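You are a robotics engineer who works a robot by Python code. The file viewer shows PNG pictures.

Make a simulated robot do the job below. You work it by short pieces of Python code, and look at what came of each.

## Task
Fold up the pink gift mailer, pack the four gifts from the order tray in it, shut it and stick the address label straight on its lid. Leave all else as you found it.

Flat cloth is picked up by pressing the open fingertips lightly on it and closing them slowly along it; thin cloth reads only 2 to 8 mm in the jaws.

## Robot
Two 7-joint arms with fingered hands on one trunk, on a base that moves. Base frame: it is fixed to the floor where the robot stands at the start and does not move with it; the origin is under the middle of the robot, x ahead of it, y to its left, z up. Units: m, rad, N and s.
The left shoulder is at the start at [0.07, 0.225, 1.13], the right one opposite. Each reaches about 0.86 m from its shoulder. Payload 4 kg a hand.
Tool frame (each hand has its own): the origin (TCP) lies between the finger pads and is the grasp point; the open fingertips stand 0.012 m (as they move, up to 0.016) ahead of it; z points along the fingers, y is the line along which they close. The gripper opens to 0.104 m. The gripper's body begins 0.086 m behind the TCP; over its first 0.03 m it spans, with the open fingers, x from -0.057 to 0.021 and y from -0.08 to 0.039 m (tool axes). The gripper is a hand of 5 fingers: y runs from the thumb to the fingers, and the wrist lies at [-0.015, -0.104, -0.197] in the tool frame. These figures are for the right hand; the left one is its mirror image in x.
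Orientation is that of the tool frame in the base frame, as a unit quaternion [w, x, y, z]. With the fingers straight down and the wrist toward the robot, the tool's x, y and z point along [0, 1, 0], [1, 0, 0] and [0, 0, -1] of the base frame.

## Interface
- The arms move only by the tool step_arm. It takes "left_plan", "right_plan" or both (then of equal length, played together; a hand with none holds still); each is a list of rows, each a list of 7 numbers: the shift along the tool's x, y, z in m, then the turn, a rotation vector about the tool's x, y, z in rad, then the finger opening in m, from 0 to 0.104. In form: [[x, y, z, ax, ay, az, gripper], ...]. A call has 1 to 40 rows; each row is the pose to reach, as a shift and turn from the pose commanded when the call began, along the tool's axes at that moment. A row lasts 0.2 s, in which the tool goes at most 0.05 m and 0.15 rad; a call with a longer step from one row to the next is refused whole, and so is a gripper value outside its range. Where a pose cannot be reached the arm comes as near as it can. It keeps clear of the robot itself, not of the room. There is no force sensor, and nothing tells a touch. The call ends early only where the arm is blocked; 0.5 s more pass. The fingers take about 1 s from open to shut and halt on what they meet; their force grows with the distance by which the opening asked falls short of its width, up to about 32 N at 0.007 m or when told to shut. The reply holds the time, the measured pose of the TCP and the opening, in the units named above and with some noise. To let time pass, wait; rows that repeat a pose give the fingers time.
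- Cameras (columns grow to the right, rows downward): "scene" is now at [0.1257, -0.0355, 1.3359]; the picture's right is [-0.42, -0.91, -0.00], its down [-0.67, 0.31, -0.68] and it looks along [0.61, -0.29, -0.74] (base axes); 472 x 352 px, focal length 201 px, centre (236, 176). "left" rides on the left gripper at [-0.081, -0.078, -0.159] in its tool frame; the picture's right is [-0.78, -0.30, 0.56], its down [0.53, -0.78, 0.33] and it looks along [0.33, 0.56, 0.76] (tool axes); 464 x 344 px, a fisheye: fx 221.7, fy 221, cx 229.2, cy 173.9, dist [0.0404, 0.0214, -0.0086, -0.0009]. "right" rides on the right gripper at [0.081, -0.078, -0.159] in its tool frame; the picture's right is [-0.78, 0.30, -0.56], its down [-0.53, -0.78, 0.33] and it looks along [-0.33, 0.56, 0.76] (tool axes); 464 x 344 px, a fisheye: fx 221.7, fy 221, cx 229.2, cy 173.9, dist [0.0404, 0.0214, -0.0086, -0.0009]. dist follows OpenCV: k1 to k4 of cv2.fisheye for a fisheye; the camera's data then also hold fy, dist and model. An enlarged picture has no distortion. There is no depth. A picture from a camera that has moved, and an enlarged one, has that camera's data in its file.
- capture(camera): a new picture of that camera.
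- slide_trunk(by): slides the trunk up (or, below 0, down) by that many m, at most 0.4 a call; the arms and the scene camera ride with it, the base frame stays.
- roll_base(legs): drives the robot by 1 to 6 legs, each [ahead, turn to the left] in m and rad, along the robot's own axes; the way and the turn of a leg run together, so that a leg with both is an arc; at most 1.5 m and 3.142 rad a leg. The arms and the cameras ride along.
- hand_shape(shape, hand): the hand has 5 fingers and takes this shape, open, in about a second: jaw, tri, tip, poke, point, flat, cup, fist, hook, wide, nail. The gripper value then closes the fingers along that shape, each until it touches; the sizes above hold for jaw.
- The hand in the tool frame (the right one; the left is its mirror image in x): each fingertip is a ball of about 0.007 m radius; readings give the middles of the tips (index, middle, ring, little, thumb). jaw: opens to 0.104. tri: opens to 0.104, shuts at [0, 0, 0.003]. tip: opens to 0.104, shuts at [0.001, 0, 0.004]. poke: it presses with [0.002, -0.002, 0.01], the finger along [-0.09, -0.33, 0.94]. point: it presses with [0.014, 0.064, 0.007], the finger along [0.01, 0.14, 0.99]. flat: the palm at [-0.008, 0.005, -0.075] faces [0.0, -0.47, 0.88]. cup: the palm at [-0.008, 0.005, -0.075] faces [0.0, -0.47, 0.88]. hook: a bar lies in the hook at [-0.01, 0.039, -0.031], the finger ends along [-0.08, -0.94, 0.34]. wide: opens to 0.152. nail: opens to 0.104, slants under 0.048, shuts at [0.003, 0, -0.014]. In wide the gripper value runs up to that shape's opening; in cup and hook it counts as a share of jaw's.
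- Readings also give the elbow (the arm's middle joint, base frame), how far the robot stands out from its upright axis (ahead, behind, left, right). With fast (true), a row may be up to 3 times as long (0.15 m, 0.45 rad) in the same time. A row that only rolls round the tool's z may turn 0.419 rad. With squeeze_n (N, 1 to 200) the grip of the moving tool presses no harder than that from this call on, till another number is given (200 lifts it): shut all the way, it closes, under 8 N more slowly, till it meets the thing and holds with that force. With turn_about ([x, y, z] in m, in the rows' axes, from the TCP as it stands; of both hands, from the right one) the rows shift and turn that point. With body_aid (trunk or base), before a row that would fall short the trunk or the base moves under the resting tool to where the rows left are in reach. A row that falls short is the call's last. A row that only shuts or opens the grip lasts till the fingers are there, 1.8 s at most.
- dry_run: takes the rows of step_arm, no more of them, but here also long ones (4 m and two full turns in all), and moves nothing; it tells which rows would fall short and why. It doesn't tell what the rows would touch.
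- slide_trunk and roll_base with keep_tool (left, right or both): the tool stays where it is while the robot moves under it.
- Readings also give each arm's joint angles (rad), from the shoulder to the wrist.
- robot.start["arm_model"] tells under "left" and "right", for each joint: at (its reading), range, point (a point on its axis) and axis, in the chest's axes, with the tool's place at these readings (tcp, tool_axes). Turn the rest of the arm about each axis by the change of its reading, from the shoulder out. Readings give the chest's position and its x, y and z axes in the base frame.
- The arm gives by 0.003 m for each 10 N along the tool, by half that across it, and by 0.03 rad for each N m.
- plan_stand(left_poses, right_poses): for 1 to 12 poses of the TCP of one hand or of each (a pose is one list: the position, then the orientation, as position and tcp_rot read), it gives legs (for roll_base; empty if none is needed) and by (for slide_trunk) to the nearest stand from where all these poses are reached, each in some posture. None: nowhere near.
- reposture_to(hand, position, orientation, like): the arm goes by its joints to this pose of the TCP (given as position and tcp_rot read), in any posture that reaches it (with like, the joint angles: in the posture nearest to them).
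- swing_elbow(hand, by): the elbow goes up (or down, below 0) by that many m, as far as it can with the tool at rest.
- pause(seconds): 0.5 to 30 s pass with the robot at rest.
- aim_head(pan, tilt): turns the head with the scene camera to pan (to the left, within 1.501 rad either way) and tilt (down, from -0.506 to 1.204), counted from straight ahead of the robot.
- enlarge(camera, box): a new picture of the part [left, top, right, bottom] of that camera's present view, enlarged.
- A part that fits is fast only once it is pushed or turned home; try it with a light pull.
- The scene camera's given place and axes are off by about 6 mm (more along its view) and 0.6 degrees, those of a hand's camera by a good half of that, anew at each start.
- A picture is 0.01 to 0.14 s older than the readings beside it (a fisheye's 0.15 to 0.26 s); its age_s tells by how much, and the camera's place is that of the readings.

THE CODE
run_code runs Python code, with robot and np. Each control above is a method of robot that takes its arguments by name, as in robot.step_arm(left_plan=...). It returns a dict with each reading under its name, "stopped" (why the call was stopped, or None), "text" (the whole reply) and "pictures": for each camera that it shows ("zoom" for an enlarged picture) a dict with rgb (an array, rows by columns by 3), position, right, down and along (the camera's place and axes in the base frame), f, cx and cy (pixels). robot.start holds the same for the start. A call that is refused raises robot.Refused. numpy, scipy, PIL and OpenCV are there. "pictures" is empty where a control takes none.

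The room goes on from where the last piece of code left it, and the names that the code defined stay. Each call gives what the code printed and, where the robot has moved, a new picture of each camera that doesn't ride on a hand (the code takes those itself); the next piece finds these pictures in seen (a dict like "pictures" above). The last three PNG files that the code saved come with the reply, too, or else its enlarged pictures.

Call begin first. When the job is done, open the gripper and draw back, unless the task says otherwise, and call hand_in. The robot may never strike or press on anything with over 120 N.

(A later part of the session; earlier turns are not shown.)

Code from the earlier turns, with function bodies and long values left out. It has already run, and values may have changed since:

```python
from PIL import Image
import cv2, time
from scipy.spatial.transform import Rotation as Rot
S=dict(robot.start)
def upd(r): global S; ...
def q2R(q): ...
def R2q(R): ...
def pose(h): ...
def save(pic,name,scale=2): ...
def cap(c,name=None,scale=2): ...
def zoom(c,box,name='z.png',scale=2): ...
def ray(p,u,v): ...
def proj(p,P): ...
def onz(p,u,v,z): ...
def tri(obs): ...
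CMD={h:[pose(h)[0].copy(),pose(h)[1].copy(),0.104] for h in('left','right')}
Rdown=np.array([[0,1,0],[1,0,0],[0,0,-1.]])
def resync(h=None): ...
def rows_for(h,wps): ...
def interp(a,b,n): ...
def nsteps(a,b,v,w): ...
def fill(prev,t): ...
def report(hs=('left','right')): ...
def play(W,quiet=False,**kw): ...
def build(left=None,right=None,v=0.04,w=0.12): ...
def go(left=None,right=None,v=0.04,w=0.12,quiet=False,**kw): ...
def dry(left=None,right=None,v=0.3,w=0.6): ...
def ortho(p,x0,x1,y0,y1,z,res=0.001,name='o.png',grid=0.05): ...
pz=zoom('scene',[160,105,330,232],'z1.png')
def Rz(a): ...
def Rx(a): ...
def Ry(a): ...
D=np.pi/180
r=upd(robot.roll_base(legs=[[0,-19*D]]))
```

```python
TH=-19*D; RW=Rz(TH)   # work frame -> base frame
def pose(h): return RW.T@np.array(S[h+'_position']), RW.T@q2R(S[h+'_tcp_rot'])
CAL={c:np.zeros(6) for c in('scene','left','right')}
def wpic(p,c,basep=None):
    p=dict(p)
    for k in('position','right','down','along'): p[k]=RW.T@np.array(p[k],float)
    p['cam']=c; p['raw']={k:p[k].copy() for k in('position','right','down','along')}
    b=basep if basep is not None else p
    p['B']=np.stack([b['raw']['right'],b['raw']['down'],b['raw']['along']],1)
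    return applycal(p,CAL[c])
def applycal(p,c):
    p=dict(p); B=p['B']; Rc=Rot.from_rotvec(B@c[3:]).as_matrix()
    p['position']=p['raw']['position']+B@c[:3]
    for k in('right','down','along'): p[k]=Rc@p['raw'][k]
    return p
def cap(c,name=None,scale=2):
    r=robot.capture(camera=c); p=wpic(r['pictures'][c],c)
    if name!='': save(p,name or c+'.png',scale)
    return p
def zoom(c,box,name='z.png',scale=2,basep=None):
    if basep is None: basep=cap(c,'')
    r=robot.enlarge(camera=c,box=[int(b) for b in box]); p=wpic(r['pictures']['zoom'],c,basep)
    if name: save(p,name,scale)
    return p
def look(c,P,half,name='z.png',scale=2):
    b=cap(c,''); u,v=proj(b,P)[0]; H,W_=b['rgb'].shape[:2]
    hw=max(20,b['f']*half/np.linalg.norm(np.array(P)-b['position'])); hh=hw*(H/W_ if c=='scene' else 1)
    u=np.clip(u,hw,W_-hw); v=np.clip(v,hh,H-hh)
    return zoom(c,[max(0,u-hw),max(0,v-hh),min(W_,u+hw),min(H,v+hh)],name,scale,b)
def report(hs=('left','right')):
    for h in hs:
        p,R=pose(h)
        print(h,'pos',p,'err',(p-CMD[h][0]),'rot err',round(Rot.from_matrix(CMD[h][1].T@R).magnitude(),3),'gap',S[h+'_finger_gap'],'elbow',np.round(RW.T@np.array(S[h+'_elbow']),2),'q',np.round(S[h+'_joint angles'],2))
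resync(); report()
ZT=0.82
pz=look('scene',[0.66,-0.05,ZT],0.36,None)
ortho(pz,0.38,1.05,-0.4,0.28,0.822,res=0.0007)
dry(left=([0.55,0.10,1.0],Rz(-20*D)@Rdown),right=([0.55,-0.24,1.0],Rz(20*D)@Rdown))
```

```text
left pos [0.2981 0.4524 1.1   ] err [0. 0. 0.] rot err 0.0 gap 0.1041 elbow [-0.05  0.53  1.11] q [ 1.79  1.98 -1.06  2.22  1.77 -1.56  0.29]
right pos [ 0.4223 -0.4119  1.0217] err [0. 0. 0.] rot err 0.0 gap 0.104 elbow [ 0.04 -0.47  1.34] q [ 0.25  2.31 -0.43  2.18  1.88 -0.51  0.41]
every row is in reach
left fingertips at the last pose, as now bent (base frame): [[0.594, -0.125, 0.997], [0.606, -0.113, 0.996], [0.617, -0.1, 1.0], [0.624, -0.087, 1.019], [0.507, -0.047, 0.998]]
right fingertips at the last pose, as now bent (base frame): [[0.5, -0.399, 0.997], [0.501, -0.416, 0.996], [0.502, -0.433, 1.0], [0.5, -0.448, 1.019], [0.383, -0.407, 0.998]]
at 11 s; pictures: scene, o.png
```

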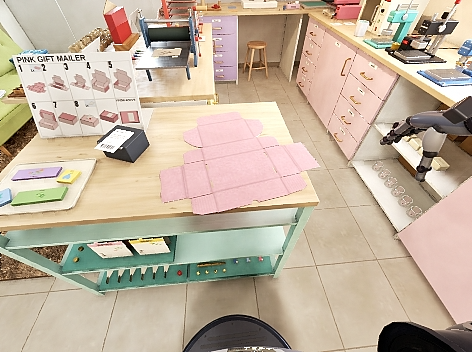

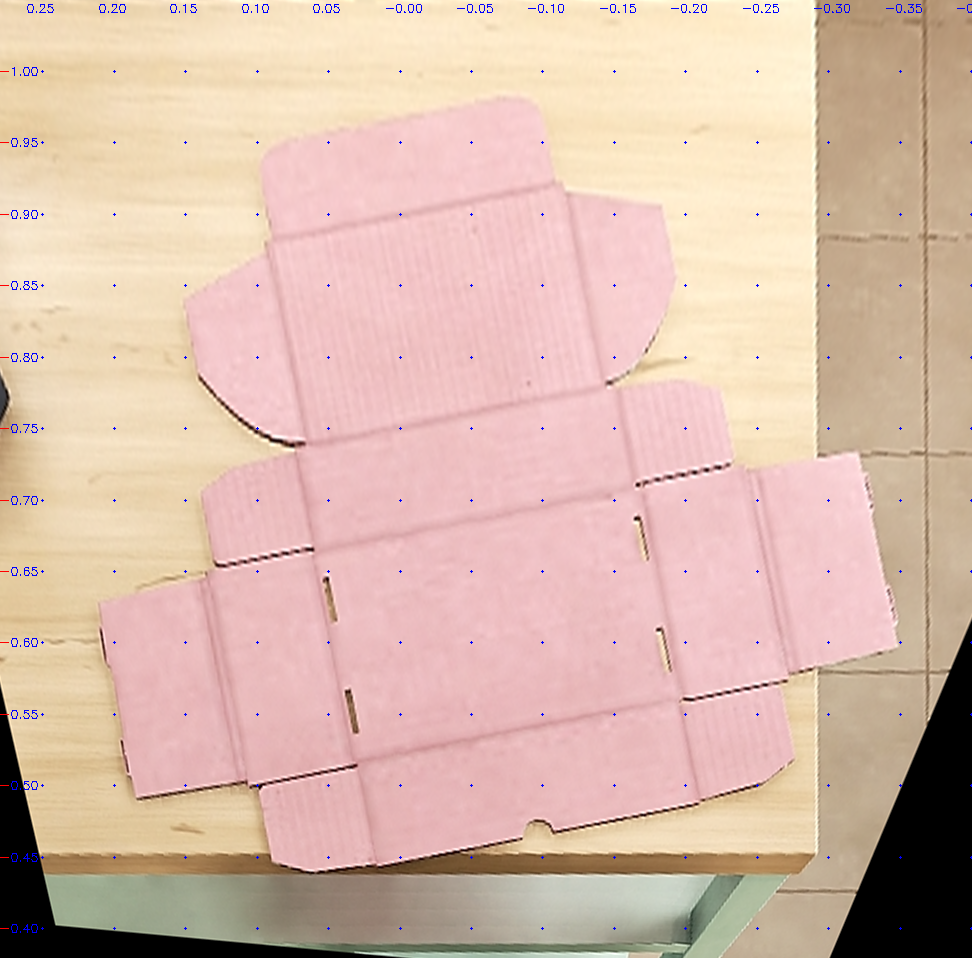

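```python
views=[pz]
Cb=np.array([0.612,-0.067,ZT])
def tilt(yaw=0,pitch=0,roll=0):  # pitch>0: fingers swing from down toward ahead
    return Rz(yaw*D)@Rx(roll*D)@Ry(-pitch*D)@Rdown
for (pL,RL,pR,RR) in [([0.55,0.12,1.0],tilt(-40),[0.55,-0.26,1.0],tilt(40)),
                      ([0.66,0.16,0.96],tilt(-85),[0.66,-0.30,0.96],tilt(85)),
                      ([0.50,0.10,0.95],tilt(-35,20),[0.50,-0.24,0.95],tilt(35,20))]:
    ok=go(left=(pL,RL),right=(pR,RR)); upd(robot.pause(seconds=0.5))
    for c in('left','right'):
        views.append(look(c,Cb,0.17,c+'.png',1.5))
    if not ok: break
    resync()
cap('scene','s.png')
```

```text
left pos [0.5483 0.1221 1.0006] err [-0.0017  0.0021  0.0006] rot err 0.006 gap 0.1041 elbow [0.31 0.45 1.13] q [ 1.53  0.8  -1.32  1.86  1.38 -1.19  0.37]
right pos [ 0.5505 -0.2611  0.9995] err [ 0.0005 -0.0011 -0.0005] rot err 0.002 gap 0.104 elbow [ 0.22 -0.48  1.29] q [-0.66  2.24  0.53  1.8   2.2  -0.61 -0.26]
left pos [0.6477 0.1521 0.9637] err [-0.0123 -0.0079  0.0037] rot err 0.114 gap 0.1041 elbow [0.36 0.38 1.11] q [ 1.45  0.53 -1.22  1.05  1.84 -1.36 -0.9 ]
right pos [ 0.6411 -0.2918  0.9661] err [-0.0189  0.0082  0.0061] rot err 0.132 gap 0.104 elbow [ 0.33 -0.41  1.23] q [-1.17  2.5   0.74  0.94  2.85 -1.19 -1.46]
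left pos [0.4991 0.1005 0.9514] err [-0.0009  0.0005  0.0014] rot err 0.007 gap 0.1041 elbow [0.25 0.49 1.06] q [ 1.17  0.99 -1.23  2.28  0.75 -0.92  0.8 ]
right pos [ 0.5014 -0.2404  0.9543] err [ 0.0014 -0.0004  0.0043] rot err 0.002 gap 0.104 elbow [ 0.18 -0.49  1.3 ] q [-0.46  2.21  0.04  2.2   2.41  0.15 -0.53]
at 21 s; pictures: scene, left.png, right.png, s.png
```

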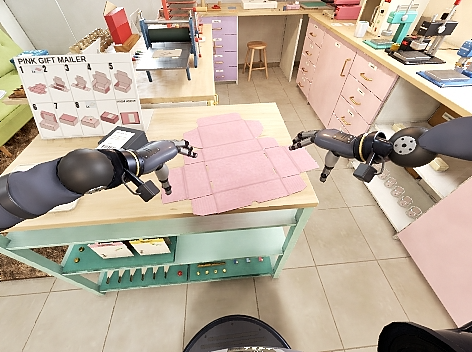

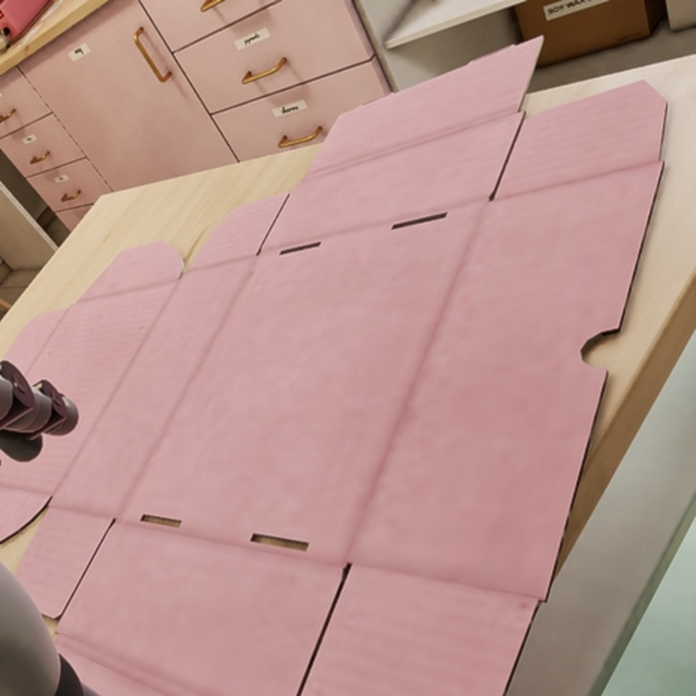

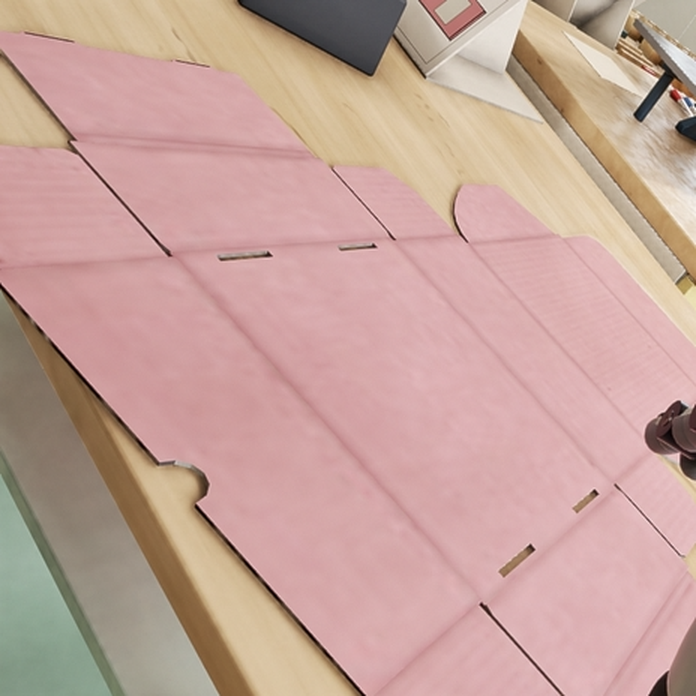

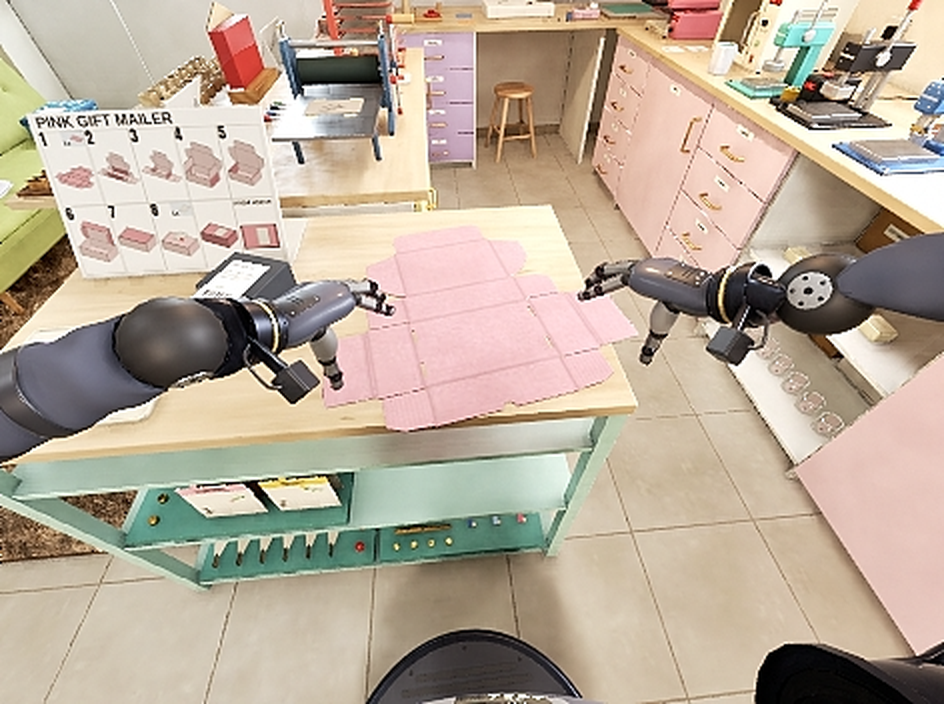

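```python
from scipy import ndimage as ndi
from scipy.optimize import least_squares
slots0=np.array([[0.6305,0.0495],[0.552,0.034],[0.6725,-0.1695],[0.595,-0.1845]])
def slot_find(p,c,z,half=0.03,res=0.00025):
    im=ortho(p,c[0]-half,c[0]+half,c[1]-half,c[1]+half,z,res,None,0).astype(float)
    med=np.median(im.reshape(-1,3),0)
    # distance from the pink: darker or yellower
    sc=(med[2]-im[...,2])/med[2]
    m=sc>0.18
    lab,n=ndi.label(m); best=None
    for i in range(1,n+1):
        rr,cc=np.nonzero(lab==i); A=len(rr)*res*res*1e6
        if A<60 or A>330: continue
        xy=np.array([c[0]+half-rr.mean()*res,c[1]+half-cc.mean()*res]); d=np.linalg.norm(xy-c)
        if best is None or d<best[0]: best=(d,xy,A)
    return best,im,m
obs=[]; tiles=[]
for i,p in enumerate(views):
    row=[]
    for j,c in enumerate(slots0):
        b,im,m=slot_find(p,c,0.822)
        t=im.astype(np.uint8).copy(); t[m^ndi.binary_erosion(m)]=(0,255,0); row.append(cv2.resize(t,(140,140)))
        if b and b[0]<0.012:
            obs.append((i,j,proj(p,[*b[1],0.822])[0])); print(i,p['cam'],j,b[1]*1000,round(b[2]))
    tiles.append(np.vstack(row))
Image.fromarray(np.hstack(tiles)).save('o.png')
```

```text
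0 scene 0 [630.0897  49.3149] 161
0 scene 1 [552.2456  33.9775] 160
0 scene 2 [ 675.5082 -169.6072] 95
0 scene 3 [ 597.2322 -185.4773] 85
1 left 0 [630.1468  46.7962] 173
1 left 1 [550.563   31.7767] 167
1 left 2 [ 671.7183 -173.5457] 164
1 left 3 [ 592.0616 -188.6903] 163
2 right 0 [634.9374  43.5219] 119
2 right 1 [555.3126  28.5363] 116
2 right 2 [ 676.1404 -176.3719] 155
2 right 3 [ 596.538 -191.491] 150
3 left 0 [632.724   48.9233] 172
3 left 1 [552.6949  33.7001] 166
3 left 2 [ 674.1524 -171.9812] 160
3 left 3 [ 594.3473 -187.3017] 162
4 right 0 [638.1045  41.3623] 108
4 right 1 [558.6573  26.2589] 88
4 right 2 [ 678.6757 -177.4272] 127
4 right 3 [ 599.2372 -192.4057] 122
5 left 0 [630.5354  45.8999] 174
5 left 1 [551.0309  31.0167] 164
5 left 2 [ 671.5995 -174.1447] 166
5 left 3 [ 591.9781 -189.0196] 165
6 right 0 [634.9113  41.5097] 102
6 right 1 [555.5467  26.6296] 102
6 right 2 [ 675.2058 -177.4162] 150
6 right 3 [ 595.8291 -192.4572] 150
at 21 s; pictures: o.png
```

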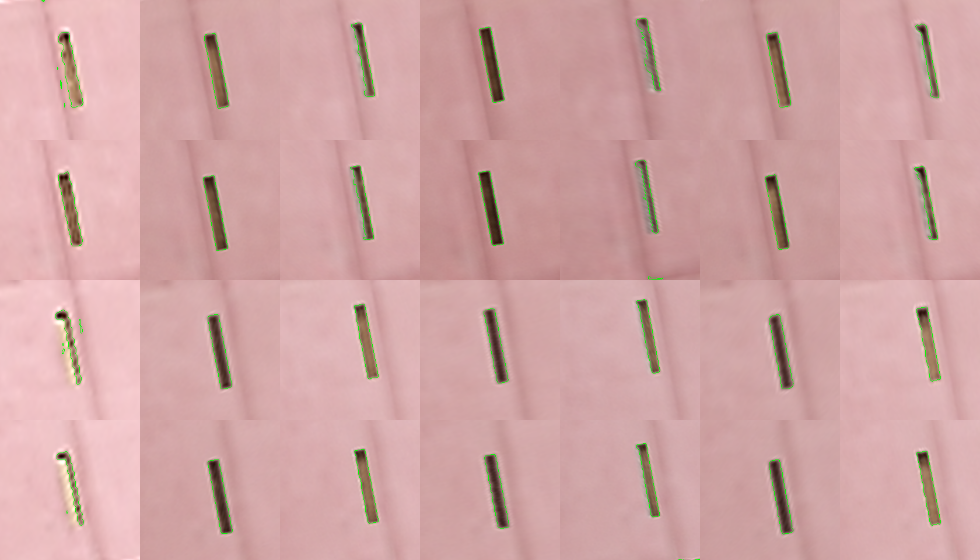

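```python
def tips(h):
    p,R=pose(h); return p+np.array(S[h+'_fingertips'])@R.T
def settle(h=None,t=0.5):
    upd(robot.pause(seconds=t)); resync(h)
def goto(left=None,right=None,v=0.04,w=0.12,tol=0.0008,**kw):
    # free-air move with a correction pass
    ok=go(left,right,v,w,quiet=True,**kw)
    hs=[h for h,t in(('left',left),('right',right)) if t is not None]
    tg={h:tuple(CMD[h]) for h in hs}
    if ok:
        e=max(np.linalg.norm(pose(h)[0]-tg[h][0]) for h in hs); er=max(Rot.from_matrix(pose(h)[1].T@tg[h][1]).magnitude() for h in hs)
        if e>0.008 or er>0.04:
            print('FELL SHORT',round(e,4),round(er,3),[l for l in S['text'].split('\n') if ':' not in l[:28] or 'short' in l]); report(hs)
            for h in hs: resync(h)
            return False
        if e>tol or er>0.006:
            for h in hs: resync(h)
            go(**{h:tg[h] for h in hs},quiet=True)
    report(hs); return ok
goto(left=([0.61,-0.04,0.845],tilt(-35),0.0),right=([0.48,-0.34,0.98],tilt(35,20)))
for z in np.arange(0.838,0.822,-0.001):
    go(left=([0.61,-0.04,z],),quiet=True)
    p,R=pose('left'); T=tips('left')
    print(round(z,4),p,round(p[2]-z,4),T[:,2]-0.007,S['left_finger_gap'])
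    if p[2]-z>0.0018: break
look('scene',[0.61,-0.04,0.87],0.15)
```

```text
left pos [ 0.6085 -0.0403  0.8469] err [-0.0015 -0.0003  0.0019] rot err 0.008 gap 0.0003 elbow [0.38 0.3  1.03] q [ 1.26  0.28 -1.39  1.43  0.92 -1.05  0.58]
right pos [ 0.4797 -0.3398  0.9802] err [-0.0003  0.0002  0.0002] rot err 0.002 gap 0.104 elbow [ 0.07 -0.54  1.22] q [ 0.22  1.87 -0.44  2.08  2.32 -0.32 -0.69]
0.838 [ 0.6077 -0.0407  0.8398] 0.0018 [0.8287 0.8293 0.8322 0.8452 0.8326] 0.0003
at 25 s; pictures: scene, z.png
```

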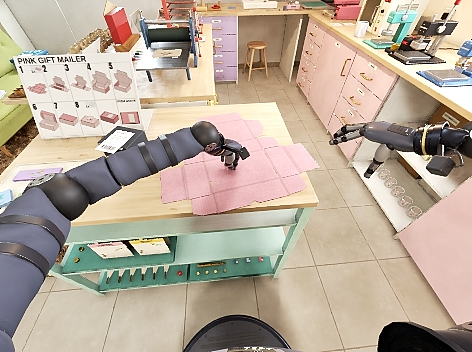

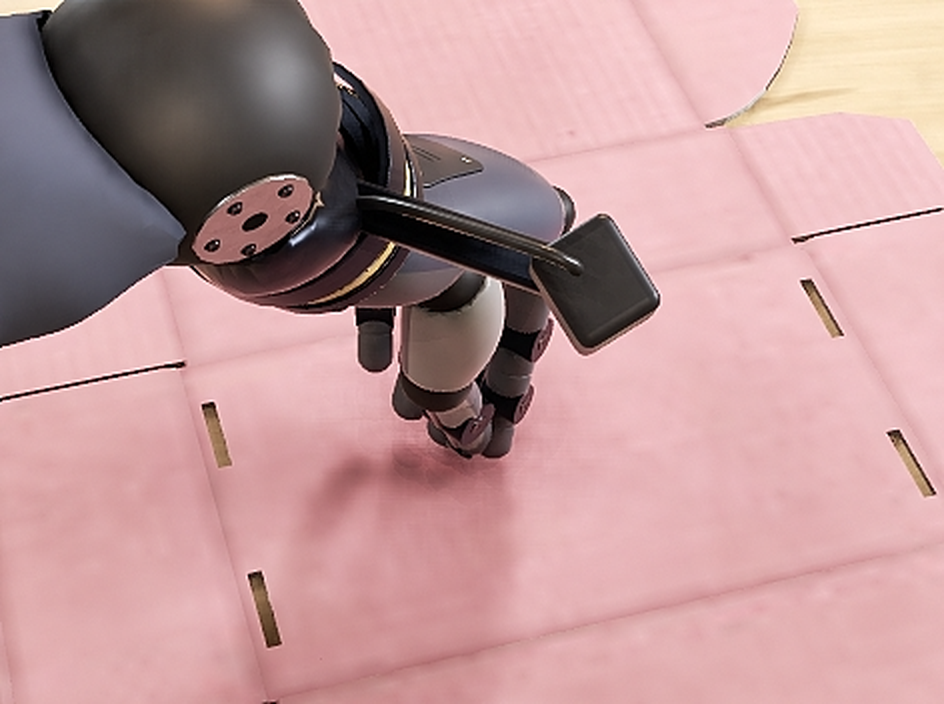

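```python
for z in np.arange(0.837,0.822,-0.001):
    go(left=([0.61,-0.04,z],),quiet=True)
    p,R=pose('left'); T=tips('left')
    print(round(z,4),p,round(p[2]-z,4),T[:,2]-0.007,S['left_finger_gap'],Rot.from_matrix(CMD['left'][1].T@R).as_rotvec(),S['chest position'])
    if p[2]-z>0.004: break
print(S['text'])
```

```text
0.837 [ 0.609 -0.041  0.838] 0.001 [0.8294 0.8307 0.8304 0.8434 0.8376] 0.0003 [ 0.      0.0063 -0.0019] [0.0003, 0.0004, 1.1329]
0.836 [ 0.609  -0.0411  0.8379] 0.0019 [0.8293 0.8306 0.8303 0.8433 0.8375] 0.0003 [ 0.      0.0063 -0.0019] [0.0003, 0.0004, 1.133]
0.835 [ 0.6095 -0.0406  0.8368] 0.0018 [0.8282 0.8295 0.8292 0.8422 0.8364] 0.0003 [ 0.      0.0063 -0.    ] [0.0003, 0.0004, 1.133]
0.834 [ 0.6086 -0.0393  0.836 ] 0.002 [0.8274 0.8287 0.8283 0.8413 0.8356] 0.0003 [ 0.0007  0.0044 -0.0019] [0.0003, 0.0004, 1.1329]
0.833 [ 0.6079 -0.0386  0.8341] 0.0011 [0.8255 0.8268 0.8264 0.8394 0.8337] 0.0003 [ 0.0007  0.0044 -0.0019] [0.0003, 0.0004, 1.1329]
0.832 [ 0.6079 -0.0387  0.834 ] 0.002 [0.8254 0.8267 0.8263 0.8393 0.8336] 0.0003 [ 0.0007  0.0044 -0.0019] [0.0003, 0.0004, 1.133]
0.831 [ 0.6091 -0.0388  0.8321] 0.0011 [0.8235 0.8248 0.8245 0.8375 0.8317] 0.0003 [ 0.      0.0063 -0.    ] [0.0003, 0.0004, 1.1329]
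0.83 [ 0.6084 -0.0399  0.8327] 0.0027 [0.8241 0.8254 0.8251 0.8381 0.8323] 0.0003 [-0.0019  0.0057 -0.    ] [0.0003, 0.0004, 1.133]
0.829 [ 0.6088 -0.0402  0.8324] 0.0034 [0.8249 0.8251 0.8248 0.8378 0.832 ] 0.0003 [-0.0019  0.0057 -0.0019] [-0.0, 0.0005, 1.133]
0.828 [ 0.6087 -0.0401  0.8324] 0.0044 [0.8249 0.825  0.8247 0.8377 0.8321] 0.0003 [-0.0057  0.0045 -0.    ] [-0.0, 0.0005, 1.133]
clock: 29.4
left_position: [0.5625, -0.2361, 0.8324]
left_tcp_rot: [0.002, 0.951, 0.309, 0.003]
left_finger_gap: 0.0003
left_shape: jaw
left_fingertips: [[-0.0053, -0.0026, 0.0005], [0.0121, -0.0029, 0.0004], [0.0266, 0.0041, 0.0008], [0.0431, 0.006, -0.0121], [0.002, 0.0134, -0.0066]]
left_joint angles: [1.232, 0.279, -1.4, 1.419, 0.897, -1.031, 0.581]
left_elbow: [0.4497, 0.1607, 1.0295]
right_position: [0.3426, -0.4774, 0.9802]
right_tcp_rot: [0.105, 0.592, 0.787, 0.139]
right_finger_gap: 0.104
right_shape: jaw
right_fingertips: [[0.0055, 0.0578, 0.003], [-0.0112, 0.059, 0.0038], [-0.0282, 0.0585, 0.0002], [-0.0437, 0.0564, -0.0199], [0.0006, -0.0588, 0.0016]]
right_joint angles: [0.223, 1.866, -0.44, 2.082, 2.323, -0.325, -0.689]
right_elbow: [-0.1055, -0.5358, 1.2198]
left joints allow a turn about the tool's z of: [1.396, -1.745]
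trunk travel left (down, up): [-0.628, 0.312]
robot x, y, heading: [-0.0001, -0.0023, -0.322]
stands out: [0.663, 0.27, 0.367, 0.616]
chest position: [-0.0, 0.0005, 1.133]
chest axes: [[0.948, -0.3181, 0.0002], [0.3181, 0.948, 0.0002], [-0.0003, -0.0001, 1.0]]
head pan, tilt: [-0.099, 0.85]
at 29 s; pictures: scene
```

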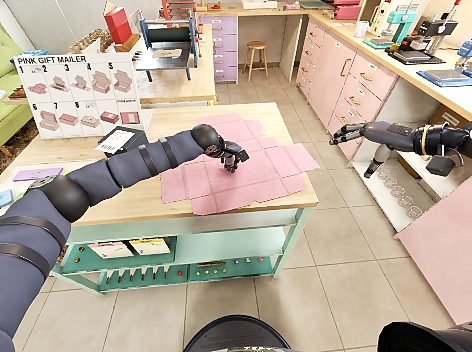

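```python
go(left=([0.61,-0.04,0.87],None,0.03))
ZC=0.8235
cams=['scene','left','right']
def resid(x,use_prior=True):
    cal={c:x[6*k:6*k+6] for k,c in enumerate(cams)}; P=np.c_[x[18:26].reshape(4,2),np.full(4,x[26])]
    out=[]
    for i,j,uv in obs:
        p=applycal(views[i],cal[views[i]['cam']]); o,d=ray(p,*uv); e=(P[j]-o)-d*((P[j]-o)@d); out+=list(e/0.0007)
    for c in cams:
        s=1 if c=='scene' else 0.6
        out+=list(cal[c][:3]/(0.005*s))+list(cal[c][3:]/(0.007*s))
    out.append((x[26]-ZC)/0.0007)
    return np.array(out)
x0=np.r_[np.zeros(18),slots0.ravel(),ZC]
sol=least_squares(resid,x0); x=sol.x
for k,c in enumerate(cams): print(c,x[6*k:6*k+3]*1000,x[6*k+3:6*k+6]/D)
print(x[18:26].reshape(4,2),x[26]); rr=resid(x)[:3*len(obs)].reshape(-1,3)*0.7; print(np.linalg.norm(rr,axis=1).round(1))
for k,c in enumerate(cams): CAL[c]=x[6*k:6*k+6].copy()
SL=x[18:26].reshape(4,2)
cen=SL.mean(0); ex=(SL[0]-SL[1]+SL[2]-SL[3])/2; ey=(SL[0]-SL[2]+SL[1]-SL[3])/2
print(cen,np.linalg.norm(ex),np.linalg.norm(ey),np.arctan2(ex[1],ex[0])/D,np.arctan2(-ey[0],ey[1])/D)
```

```text
left pos [ 0.6078 -0.0385  0.8703] err [-0.0022  0.0015  0.0003] rot err 0.004 gap 0.0109 elbow [0.38 0.3  1.05] q [ 1.3   0.29 -1.38  1.45  0.96 -1.09  0.58]
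scene [ 2.4581 -1.7742  0.414 ] [0.168  0.061  0.6005]
left [-2.8264 -2.3436  4.0276] [ 0.0033 -0.1362 -0.0585]
right [ 0.2032 -2.8478  0.1807] [ 0.1879  0.0293 -0.122 ]
[[ 0.6359  0.0457]
 [ 0.5565  0.0306]
 [ 0.6775 -0.1738]
 [ 0.5981 -0.189 ]] 0.8236364466590727
[0.6 0.2 0.2 0.5 0.8 0.7 0.6 0.7 1.1 1.  1.  0.8 0.3 0.4 0.5 0.5 0.8 0.8 0.2 0.3 0.3 0.2 0.6 0.4 0.7 0.6 0.4 0.5]
[ 0.617  -0.0716] 0.08078773659561989 0.22341355809342675 10.794843127767153 10.726824846821385
at 31 s; pictures: scene
```

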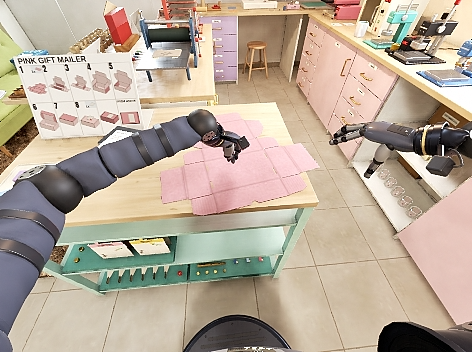

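```python
views=[applycal(p,CAL[p['cam']]) for p in views]
BX=dict(c=np.array([cen[0],cen[1],ZC]),a=10.75*D)
def b2w(P): return BX['c']+np.array(P,float)@Rz(BX['a']).T
def w2b(P): return (np.array(P,float)-BX['c'])@Rz(BX['a'])
def plane(p,O,U,V,u0,u1,v0,v1,res=0.0005,name='o.png',grid=0.02):
    # picture of the plane O+u*U+v*V ; u runs up, v runs to the left
    us=np.arange(u1,u0,-res); vs=np.arange(v1,v0,-res); A,B=np.meshgrid(us,vs,indexing='ij')
    P=np.array(O)+A.reshape(-1,1)*np.array(U)+B.reshape(-1,1)*np.array(V)
    uv=proj(p,P).astype(np.float32).reshape(*A.shape,2); im=cv2.remap(p['rgb'],uv[...,0],uv[...,1],cv2.INTER_CUBIC)
    if grid:
        for u in np.arange(np.ceil(u0/grid)*grid,u1,grid):
            r_=int(round((u1-u)/res)); cv2.putText(im,'%d'%round(u*1000),(2,r_+4),0,0.38,(0,0,255),1)
            for v in np.arange(np.ceil(v0/grid)*grid,v1,grid): cv2.circle(im,(int(round((v1-v)/res)),r_),1,(0,0,255),-1)
        for v in np.arange(np.ceil(v0/grid)*grid,v1,grid): cv2.putText(im,'%d'%round(v*1000),(int((v1-v)/res)-12,12),0,0.35,(0,0,255),1)
    if name: Image.fromarray(im).save(name)
    return im
def bview(p,x0,x1,y0,y1,z=0,res=0.0005,name='o.png',grid=0.02):
    R=Rz(BX['a']); return plane(p,b2w([0,0,z]),R[:,0],R[:,1],x0,x1,y0,y1,res,name,grid)
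bview(views[0],-0.17,0.39,-0.30,0.30,res=0.0005)
bview(views[2],-0.17,0.17,-0.02,0.30,res=0.0003,name='o2.png',grid=0.01)
```

```text
at 31 s; pictures: o.png, o2.png
```

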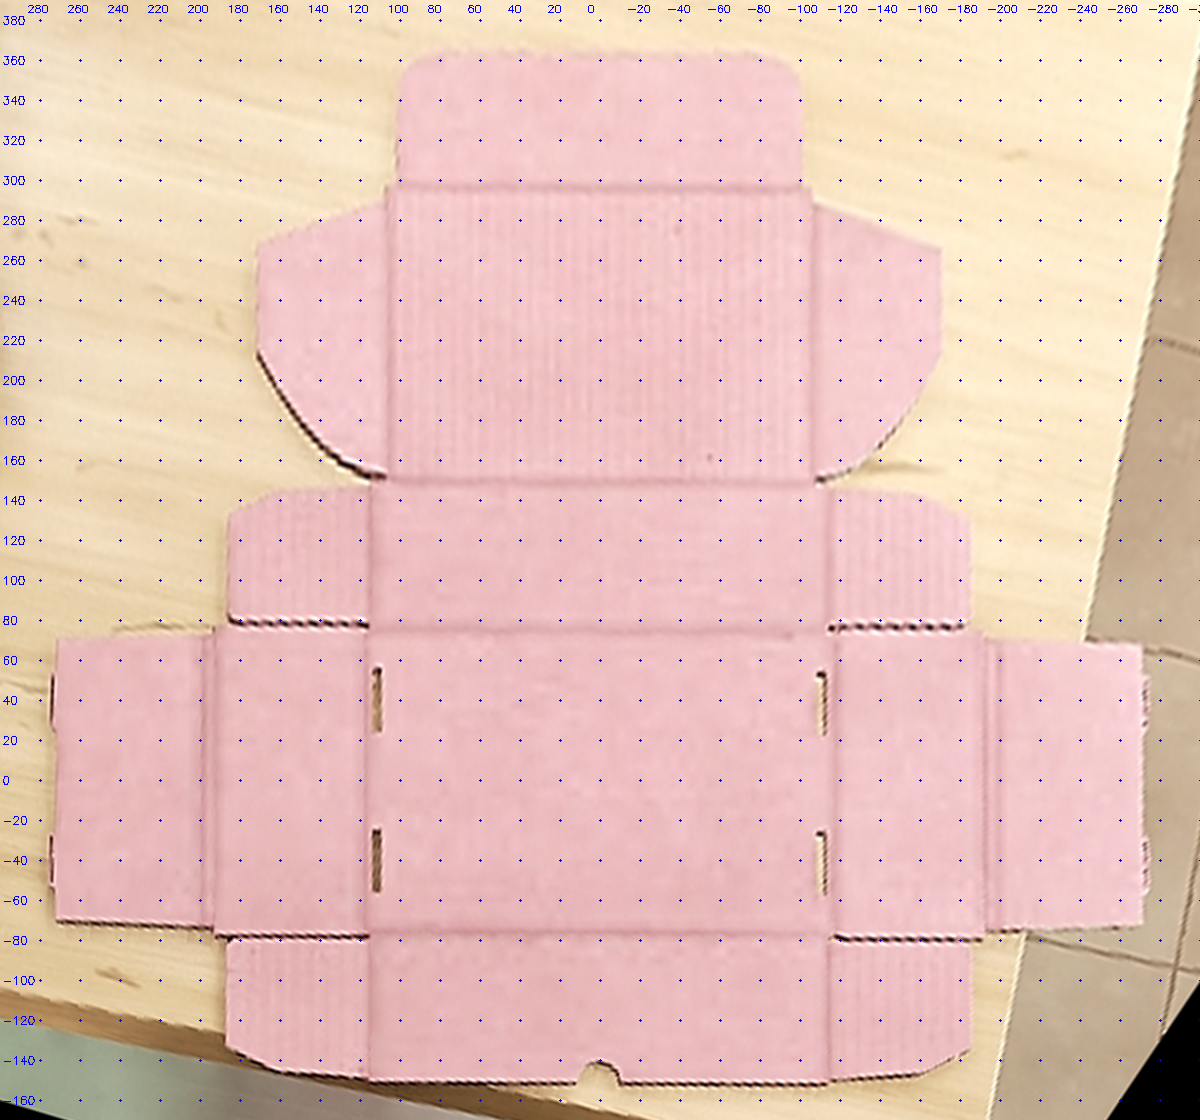

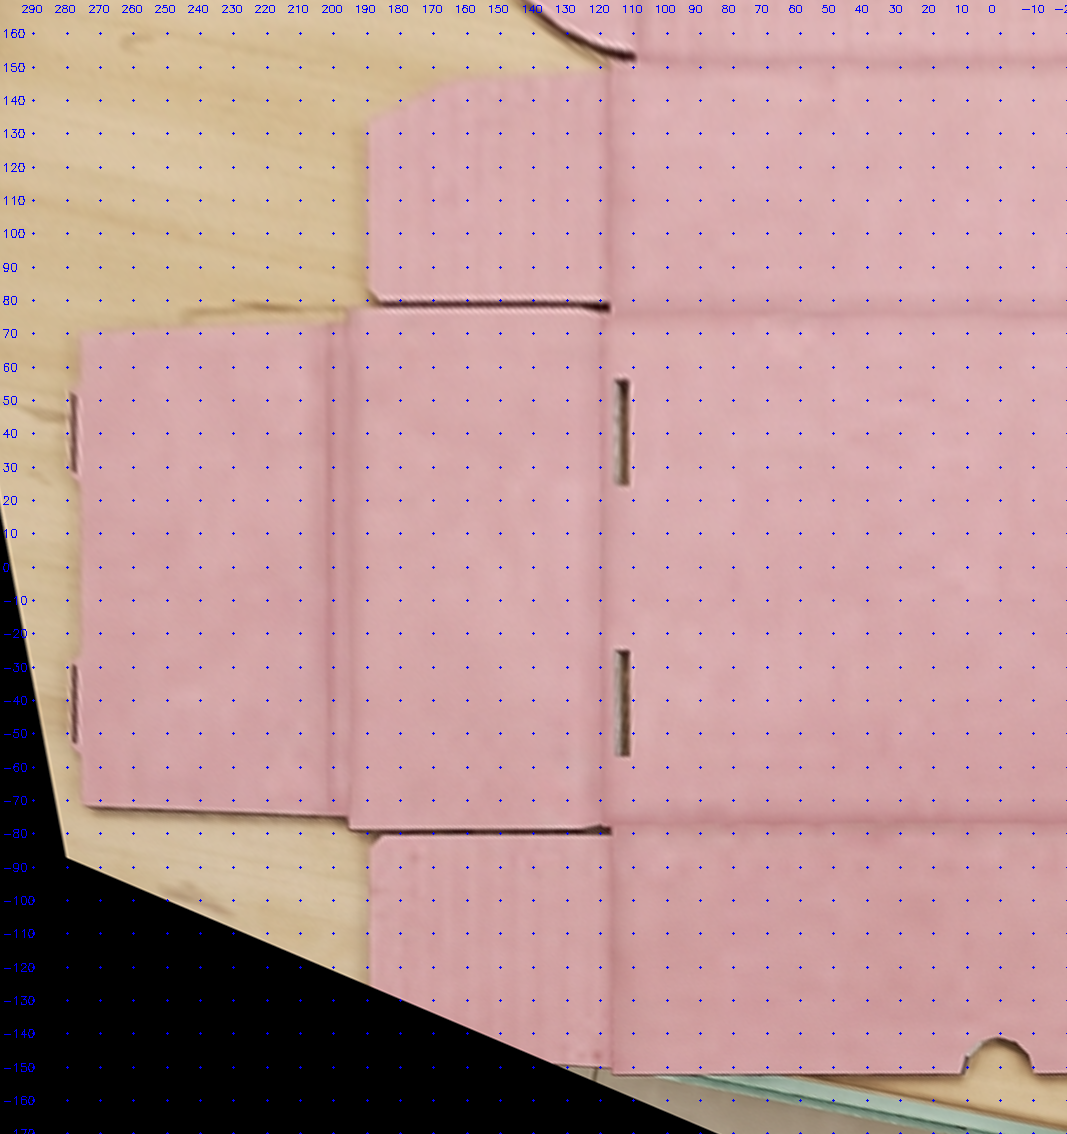

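```python
goto(left=([0.50,0.22,1.0],tilt(-35),0.03),right=([0.50,-0.10,1.03],tilt(80,45,0)))
Rr=pose('right')[1]; pr_=pose('right')[0]
ims=[]
for sh in['jaw','point','poke','flat','nail','hook']:
    upd(robot.hand_shape(shape=sh,hand='right')); print(sh,S['right_fingertips'],S['right_finger_gap'])
    p=look('scene',pr_+Rr@np.array([0,-0.02,-0.07]),0.17,None)
    R=pose('right')[1]; P=pose('right')[0]
    ims.append(plane(p,P,-R[:,2],R[:,1],-0.03,0.22,-0.14,0.12,0.0006,None))
Image.fromarray(np.vstack([np.hstack(ims[:3]),np.hstack(ims[3:])])).save('o.png')
```

```text
left pos [0.499  0.2193 1.0009] err [-0.001  -0.0007  0.0009] rot err 0.006 gap 0.0115 elbow [0.22 0.51 1.11] q [ 1.39  1.12 -1.13  2.06  1.44 -1.22  0.31]
right pos [ 0.5007 -0.0983  1.0312] err [0.0007 0.0017 0.0012] rot err 0.005 gap 0.104 elbow [ 0.24 -0.45  0.96] q [ 0.66  0.78 -0.42  1.86  2.05 -1.01 -0.85]
jaw [[0.0055, 0.0578, 0.003], [-0.0112, 0.059, 0.0038], [-0.0282, 0.0585, 0.0002], [-0.0437, 0.0564, -0.0199], [0.0006, -0.0588, 0.0016]] 0.104
point [[0.014, 0.064, -0.0001], [-0.0091, -0.0077, -0.0532], [-0.0246, -0.0103, -0.0588], [-0.0384, -0.0115, -0.0606], [0.0343, 0.0411, -0.0289]] 0.0002
poke [[0.0017, 0.0061, 0.0049], [-0.0084, -0.0041, -0.0421], [-0.0248, -0.0073, -0.0525], [-0.0377, -0.0078, -0.0552], [0.0103, 0.0006, -0.039]] 0.0002
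flat [[0.0113, 0.0913, -0.0195], [-0.01, 0.1002, -0.0124], [-0.032, 0.0883, -0.0152], [-0.055, 0.0669, -0.0269], [0.0443, 0.0529, -0.0463]] 0.0002
nail [[-0.0001, 0.0599, 0.002], [-0.0088, -0.0025, -0.0429], [-0.0251, -0.0069, -0.0497], [-0.0377, -0.008, -0.0546], [0.0077, -0.0543, 0.0045]] 0.0941
hook [[0.0084, 0.034, -0.0164], [-0.0094, 0.038, -0.0101], [-0.0272, 0.0341, -0.0129], [-0.0482, 0.0246, -0.0277], [0.0499, 0.0495, -0.0413]] 0.04
at 52 s; pictures: scene, o.png
```

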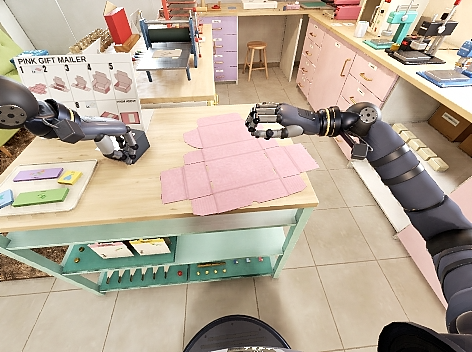

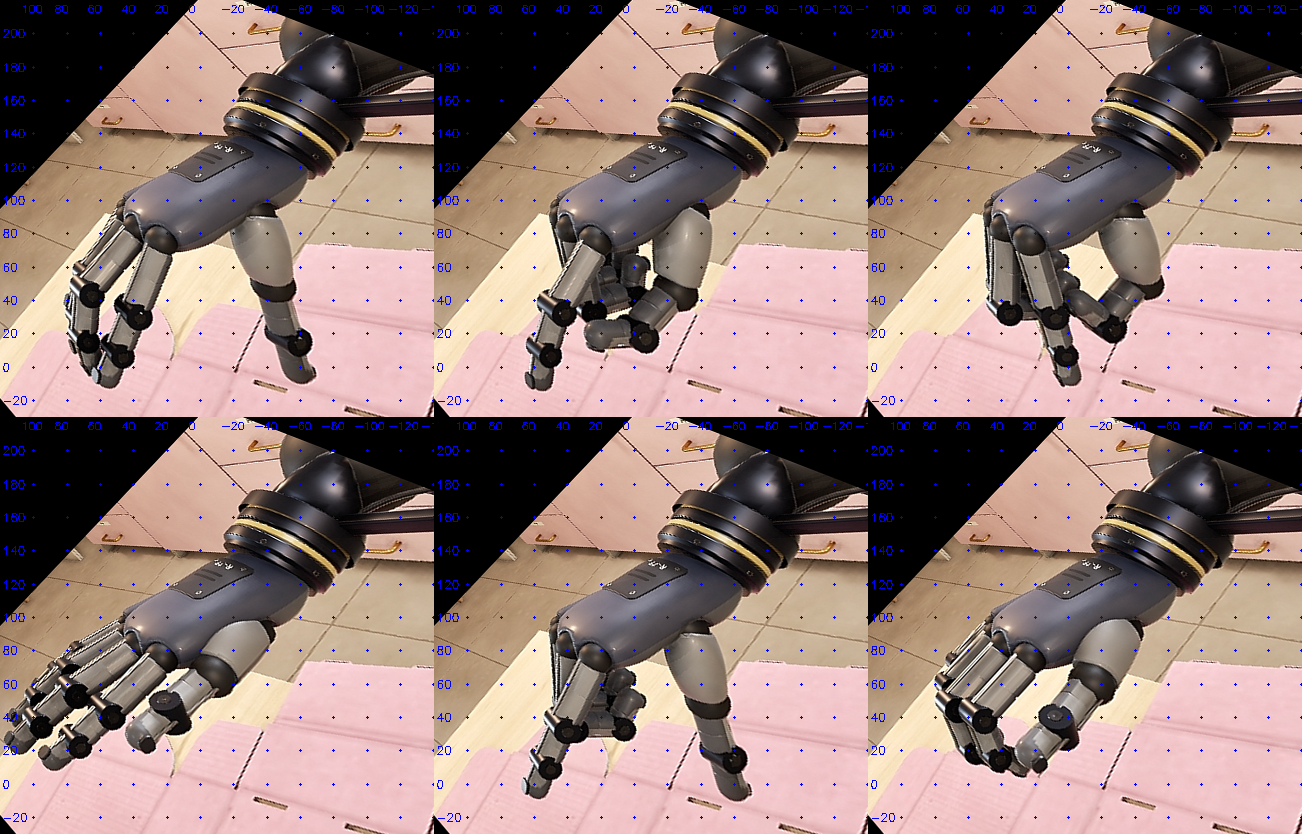

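```python
upd(robot.hand_shape(shape='jaw',hand='right')); CMD['right'][2]=0.104
goto(right=([0.45,-0.25,1.02],tilt(30,20),0.104))
upd(robot.aim_head(pan=-1.5,tilt=0.6)); cap('scene','s1.png',1.6)
upd(robot.aim_head(pan=1.5,tilt=0.6)); cap('scene','s2.png',1.6)
upd(robot.aim_head(pan=0,tilt=0.9))
```

```text
right pos [ 0.4507 -0.2492  1.0186] err [ 0.0007  0.0008 -0.0014] rot err 0.002 gap 0.1039 elbow [ 0.09 -0.55  1.16] q [ 0.47  1.63 -0.35  2.39  1.31 -0.67  0.46]
at 69 s; pictures: scene, s1.png, s2.png
```

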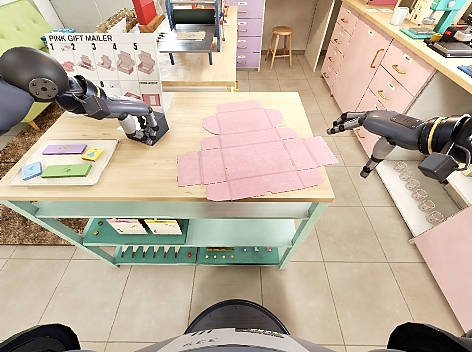

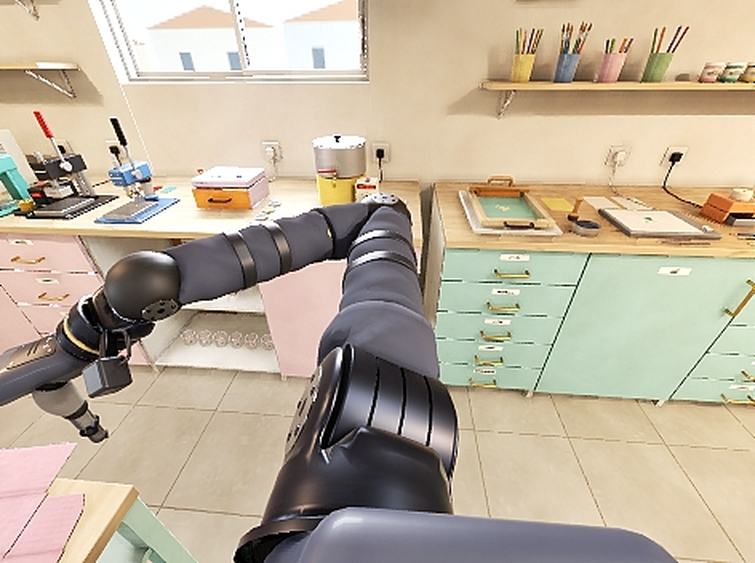

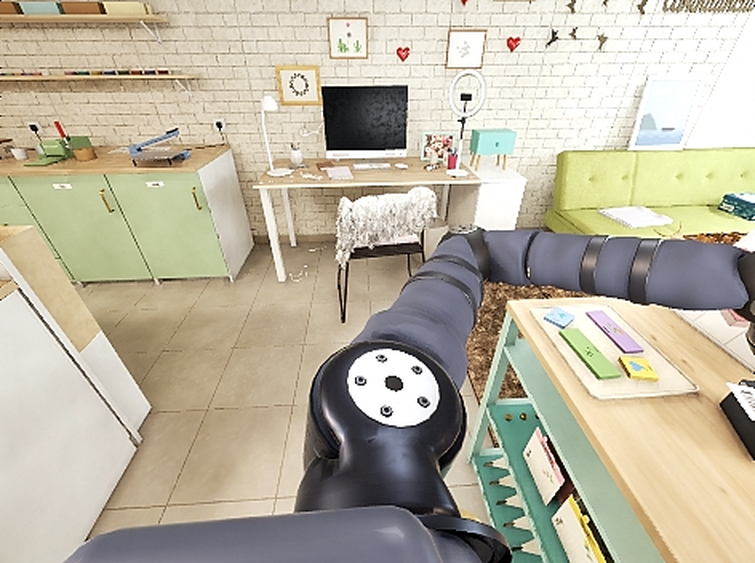

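```python
def basexy():
    b=S['robot x, y, heading']; p=RW.T@np.array([b[0],b[1],0]); return np.array([p[0],p[1],b[2]-TH])
def wrap(a): return (a+np.pi)%(2*np.pi)-np.pi
def drive(x,y,hd=0,back=None):
    b=basexy(); d=np.array([x,y])-b[:2]; L=np.linalg.norm(d); a=np.arctan2(d[1],d[0])
    if back is None: back=abs(wrap(a-b[2]))>np.pi/2+0.01
    if back: a=wrap(a+np.pi); L=-L
    legs=[[0,float(wrap(a-b[2]))],[float(L),0],[0,float(wrap(hd-a))]] if abs(L)>0.01 else [[0,float(wrap(hd-b[2]))]]
    legs=[l for l in legs if abs(l[0])+abs(l[1])>0.01]
    r=upd(robot.roll_base(legs=legs)); resync(); print('base',r['stopped'],basexy())
drive(0.02,-0.15)
report()
def fitblank(p,show=True):
    # pose of the blank from its slots
    loc=np.array([[0.0404,0.1117],[-0.0404,0.1117],[0.0404,-0.1117],[-0.0404,-0.1117]]); A=[];Bq=[]
    for l in loc:
        c=b2w([*l,0])[:2]; b,im,m=slot_find(p,c,ZC)
        if b and b[0]<0.022: A.append(l); Bq.append(b[1])
    A=np.array(A);Bq=np.array(Bq)
    if len(A)<2: print('slots found',len(A)); return
    a0=A-A.mean(0); b0=Bq-Bq.mean(0); ang=np.arctan2((a0[:,0]*b0[:,1]-a0[:,1]*b0[:,0]).sum(),(a0*b0).sum())
    c=Bq.mean(0)-Rz(ang)[:2,:2]@A.mean(0); res=Bq-(A@Rz(ang)[:2,:2].T+c)
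    print('blank',c,round(ang/D,2),'n',len(A),'res',np.linalg.norm(res,axis=1)*1000)
    return c,ang
pz=look('scene',[0.62,-0.07,ZC],0.2,None); fitblank(pz)
pz=look('scene',[0.62,-0.1,ZC],0.36,None)
ortho(pz,0.38,1.05,-0.4,0.28,0.8215,res=0.0007)
```

```text
base None [ 0.0209 -0.1477  0.0276]
left pos [0.5133 0.0807 1.0018] err [0. 0. 0.] rot err 0.0 gap 0.0116 elbow [0.23 0.37 1.11] q [ 1.38  1.12 -1.13  2.05  1.43 -1.22  0.31]
right pos [ 0.4735 -0.387   1.0196] err [0. 0. 0.] rot err 0.0 gap 0.1039 elbow [ 0.12 -0.7   1.15] q [ 0.47  1.64 -0.35  2.39  1.33 -0.66  0.44]
blank [ 0.6165 -0.0721] 10.58 n 4 res [0.5612 0.6457 0.7362 0.5637]
at 82 s; pictures: scene, o.png
```

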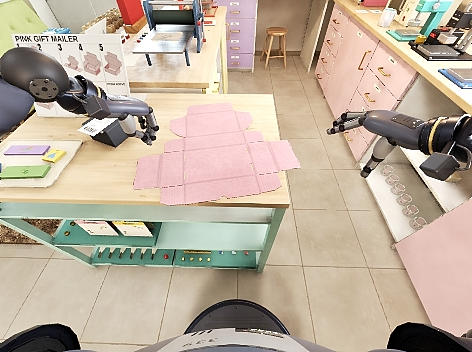

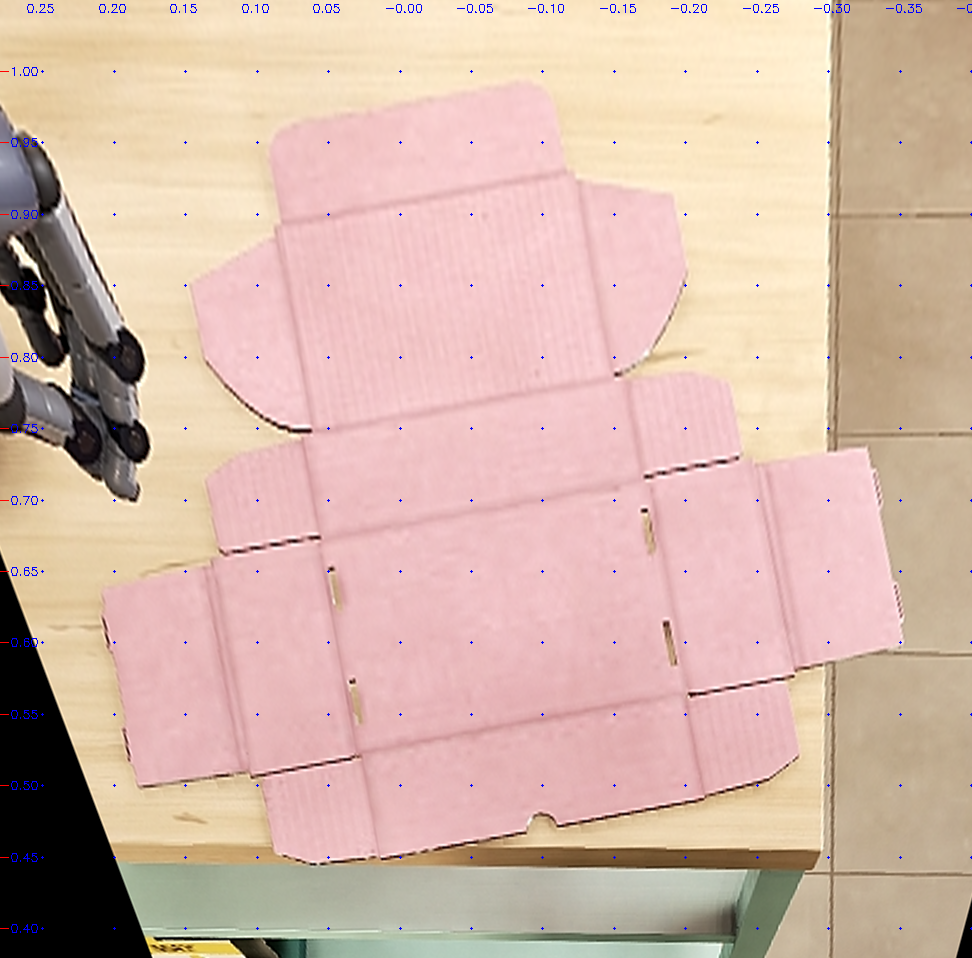

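```python
BX['c'][:2]=[0.6168,-0.0718]; BX['a']=10.7*D
def toolrot(R,v): return R@Rot.from_rotvec(np.array(v)*D).as_matrix()
RH=toolrot(tilt(-70),[-0.8,0,0])
p0=b2w([0.012,0.0,0]); R0=Rz(BX['a'])@RH
dry(left=[(p0+[0,0,0.08],R0,0.104),(p0+[0,0,0.01],),([0.563,-0.169,0.833],RH)])
goto(left=[(p0+[0,0,0.08],R0,0.104),(p0+[0,0,0.018],)])
def st(h):
    p,R=pose(h); T=tips(h)
    print(h,'cmd',CMD[h][0],'err',(p-CMD[h][0])*1000,'rot',Rot.from_matrix(CMD[h][1].T@R).as_rotvec().round(3),'tipz',((T[:,2]-0.007-ZC)*1000).round(1))
st('left')
for dz in [0.013,0.011,0.009,0.008]:
    go(left=(p0+[0,0,dz],),quiet=True); st('left')
print(S['left_fingertips'])
```

```text
every row is in reach
left fingertips at the last pose, as now bent (base frame): [[0.472, -0.342, 0.836], [0.489, -0.342, 0.837], [0.506, -0.364, 0.833], [0.521, -0.367, 0.845], [0.479, -0.355, 0.841]]
left pos [ 0.6282 -0.0698  0.8415] err [-0.0004 -0.0002  0.    ] rot err 0.009 gap 0.0985 elbow [0.35 0.24 1.03] q [ 1.19  0.52 -1.27  1.39  1.42 -0.98 -0.3 ]
left cmd [ 0.6286 -0.0696  0.8415] err [-0.3504 -0.1937  0.    ] rot [ 0.008 -0.001  0.004] tipz [ 8.5  7.1 10.6 29.1  8.3]
left cmd [ 0.6286 -0.0696  0.8365] err [-0.4775 -0.1317 -2.    ] rot [ 0.008 -0.003 -0.002] tipz [ 1.5  0.1  3.6 22.   1.3]
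left cmd [ 0.6286 -0.0696  0.8345] err [-0.4838  0.5007 -0.9   ] rot [ 0.006 -0.005  0.002] tipz [ 0.7 -0.7  2.7 21.1  0.3]
left cmd [ 0.6286 -0.0696  0.8325] err [ 0.6727 -1.3221  0.    ] rot [-0.     0.001 -0.   ] tipz [-0.1 -1.4  2.1 20.6 -1.2]
left cmd [ 0.6286 -0.0696  0.8315] err [ 0.8587 -0.9407  0.8   ] rot [-0.004  0.     0.002] tipz [-0.  -1.3  2.2 20.6 -1.7]
[[-0.0062, 0.0584, 0.0029], [0.011, 0.0587, 0.0042], [0.0281, 0.0586, 0.0007], [0.042, 0.0555, -0.0178], [-0.0001, -0.0585, 0.0024]]
at 89 s; pictures: scene
```

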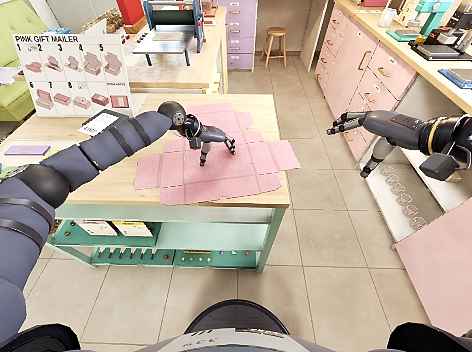

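```python
for dz in [0.007,0.006]:
    go(left=(p0+[0,0,dz],),quiet=True); st('left')
print(S['left_fingertips'])
go(left=([0.563,-0.169,ZC+0.006],RH),v=0.01,w=0.02); st('left')
BX['c'][:2]=[0.551,-0.169]; BX['a']=0
pz=look('scene',[0.62,-0.17,ZC],0.36,'z.png'); fitblank(pz)
ortho(pz,0.36,1.0,-0.5,0.18,0.822,res=0.0007)
```

```text
left cmd [ 0.6286 -0.0696  0.8305] err [ 0.7316 -0.8788  1.6   ] rot [-0.004  0.     0.004] tipz [-0.2 -1.5  2.  20.4 -1.9]
left cmd [ 0.6286 -0.0696  0.8295] err [0.1192 0.2853 3.6   ] rot [-0.006 -0.002  0.004] tipz [ 0.9 -0.5  3.  21.4 -1. ]
[[-0.0062, 0.0584, 0.0029], [0.011, 0.0587, 0.0042], [0.0281, 0.0586, 0.0007], [0.042, 0.0555, -0.0178], [-0.0001, -0.0585, 0.0024]]
left pos [ 0.5642 -0.168   0.8332] err [0.0012 0.001  0.0037] rot err 0.011 gap 0.1037 elbow [0.37 0.2  1.02] q [ 1.18  0.4  -1.33  1.52  1.33 -0.97 -0.21]
left cmd [ 0.563  -0.169   0.8295] err [1.2214 1.0419 3.7   ] rot [-0.008  0.002 -0.007] tipz [ 1.1 -0.2  3.3 21.8  0.1]
slots found 1
at 93 s; pictures: scene, z.png, o.png
```

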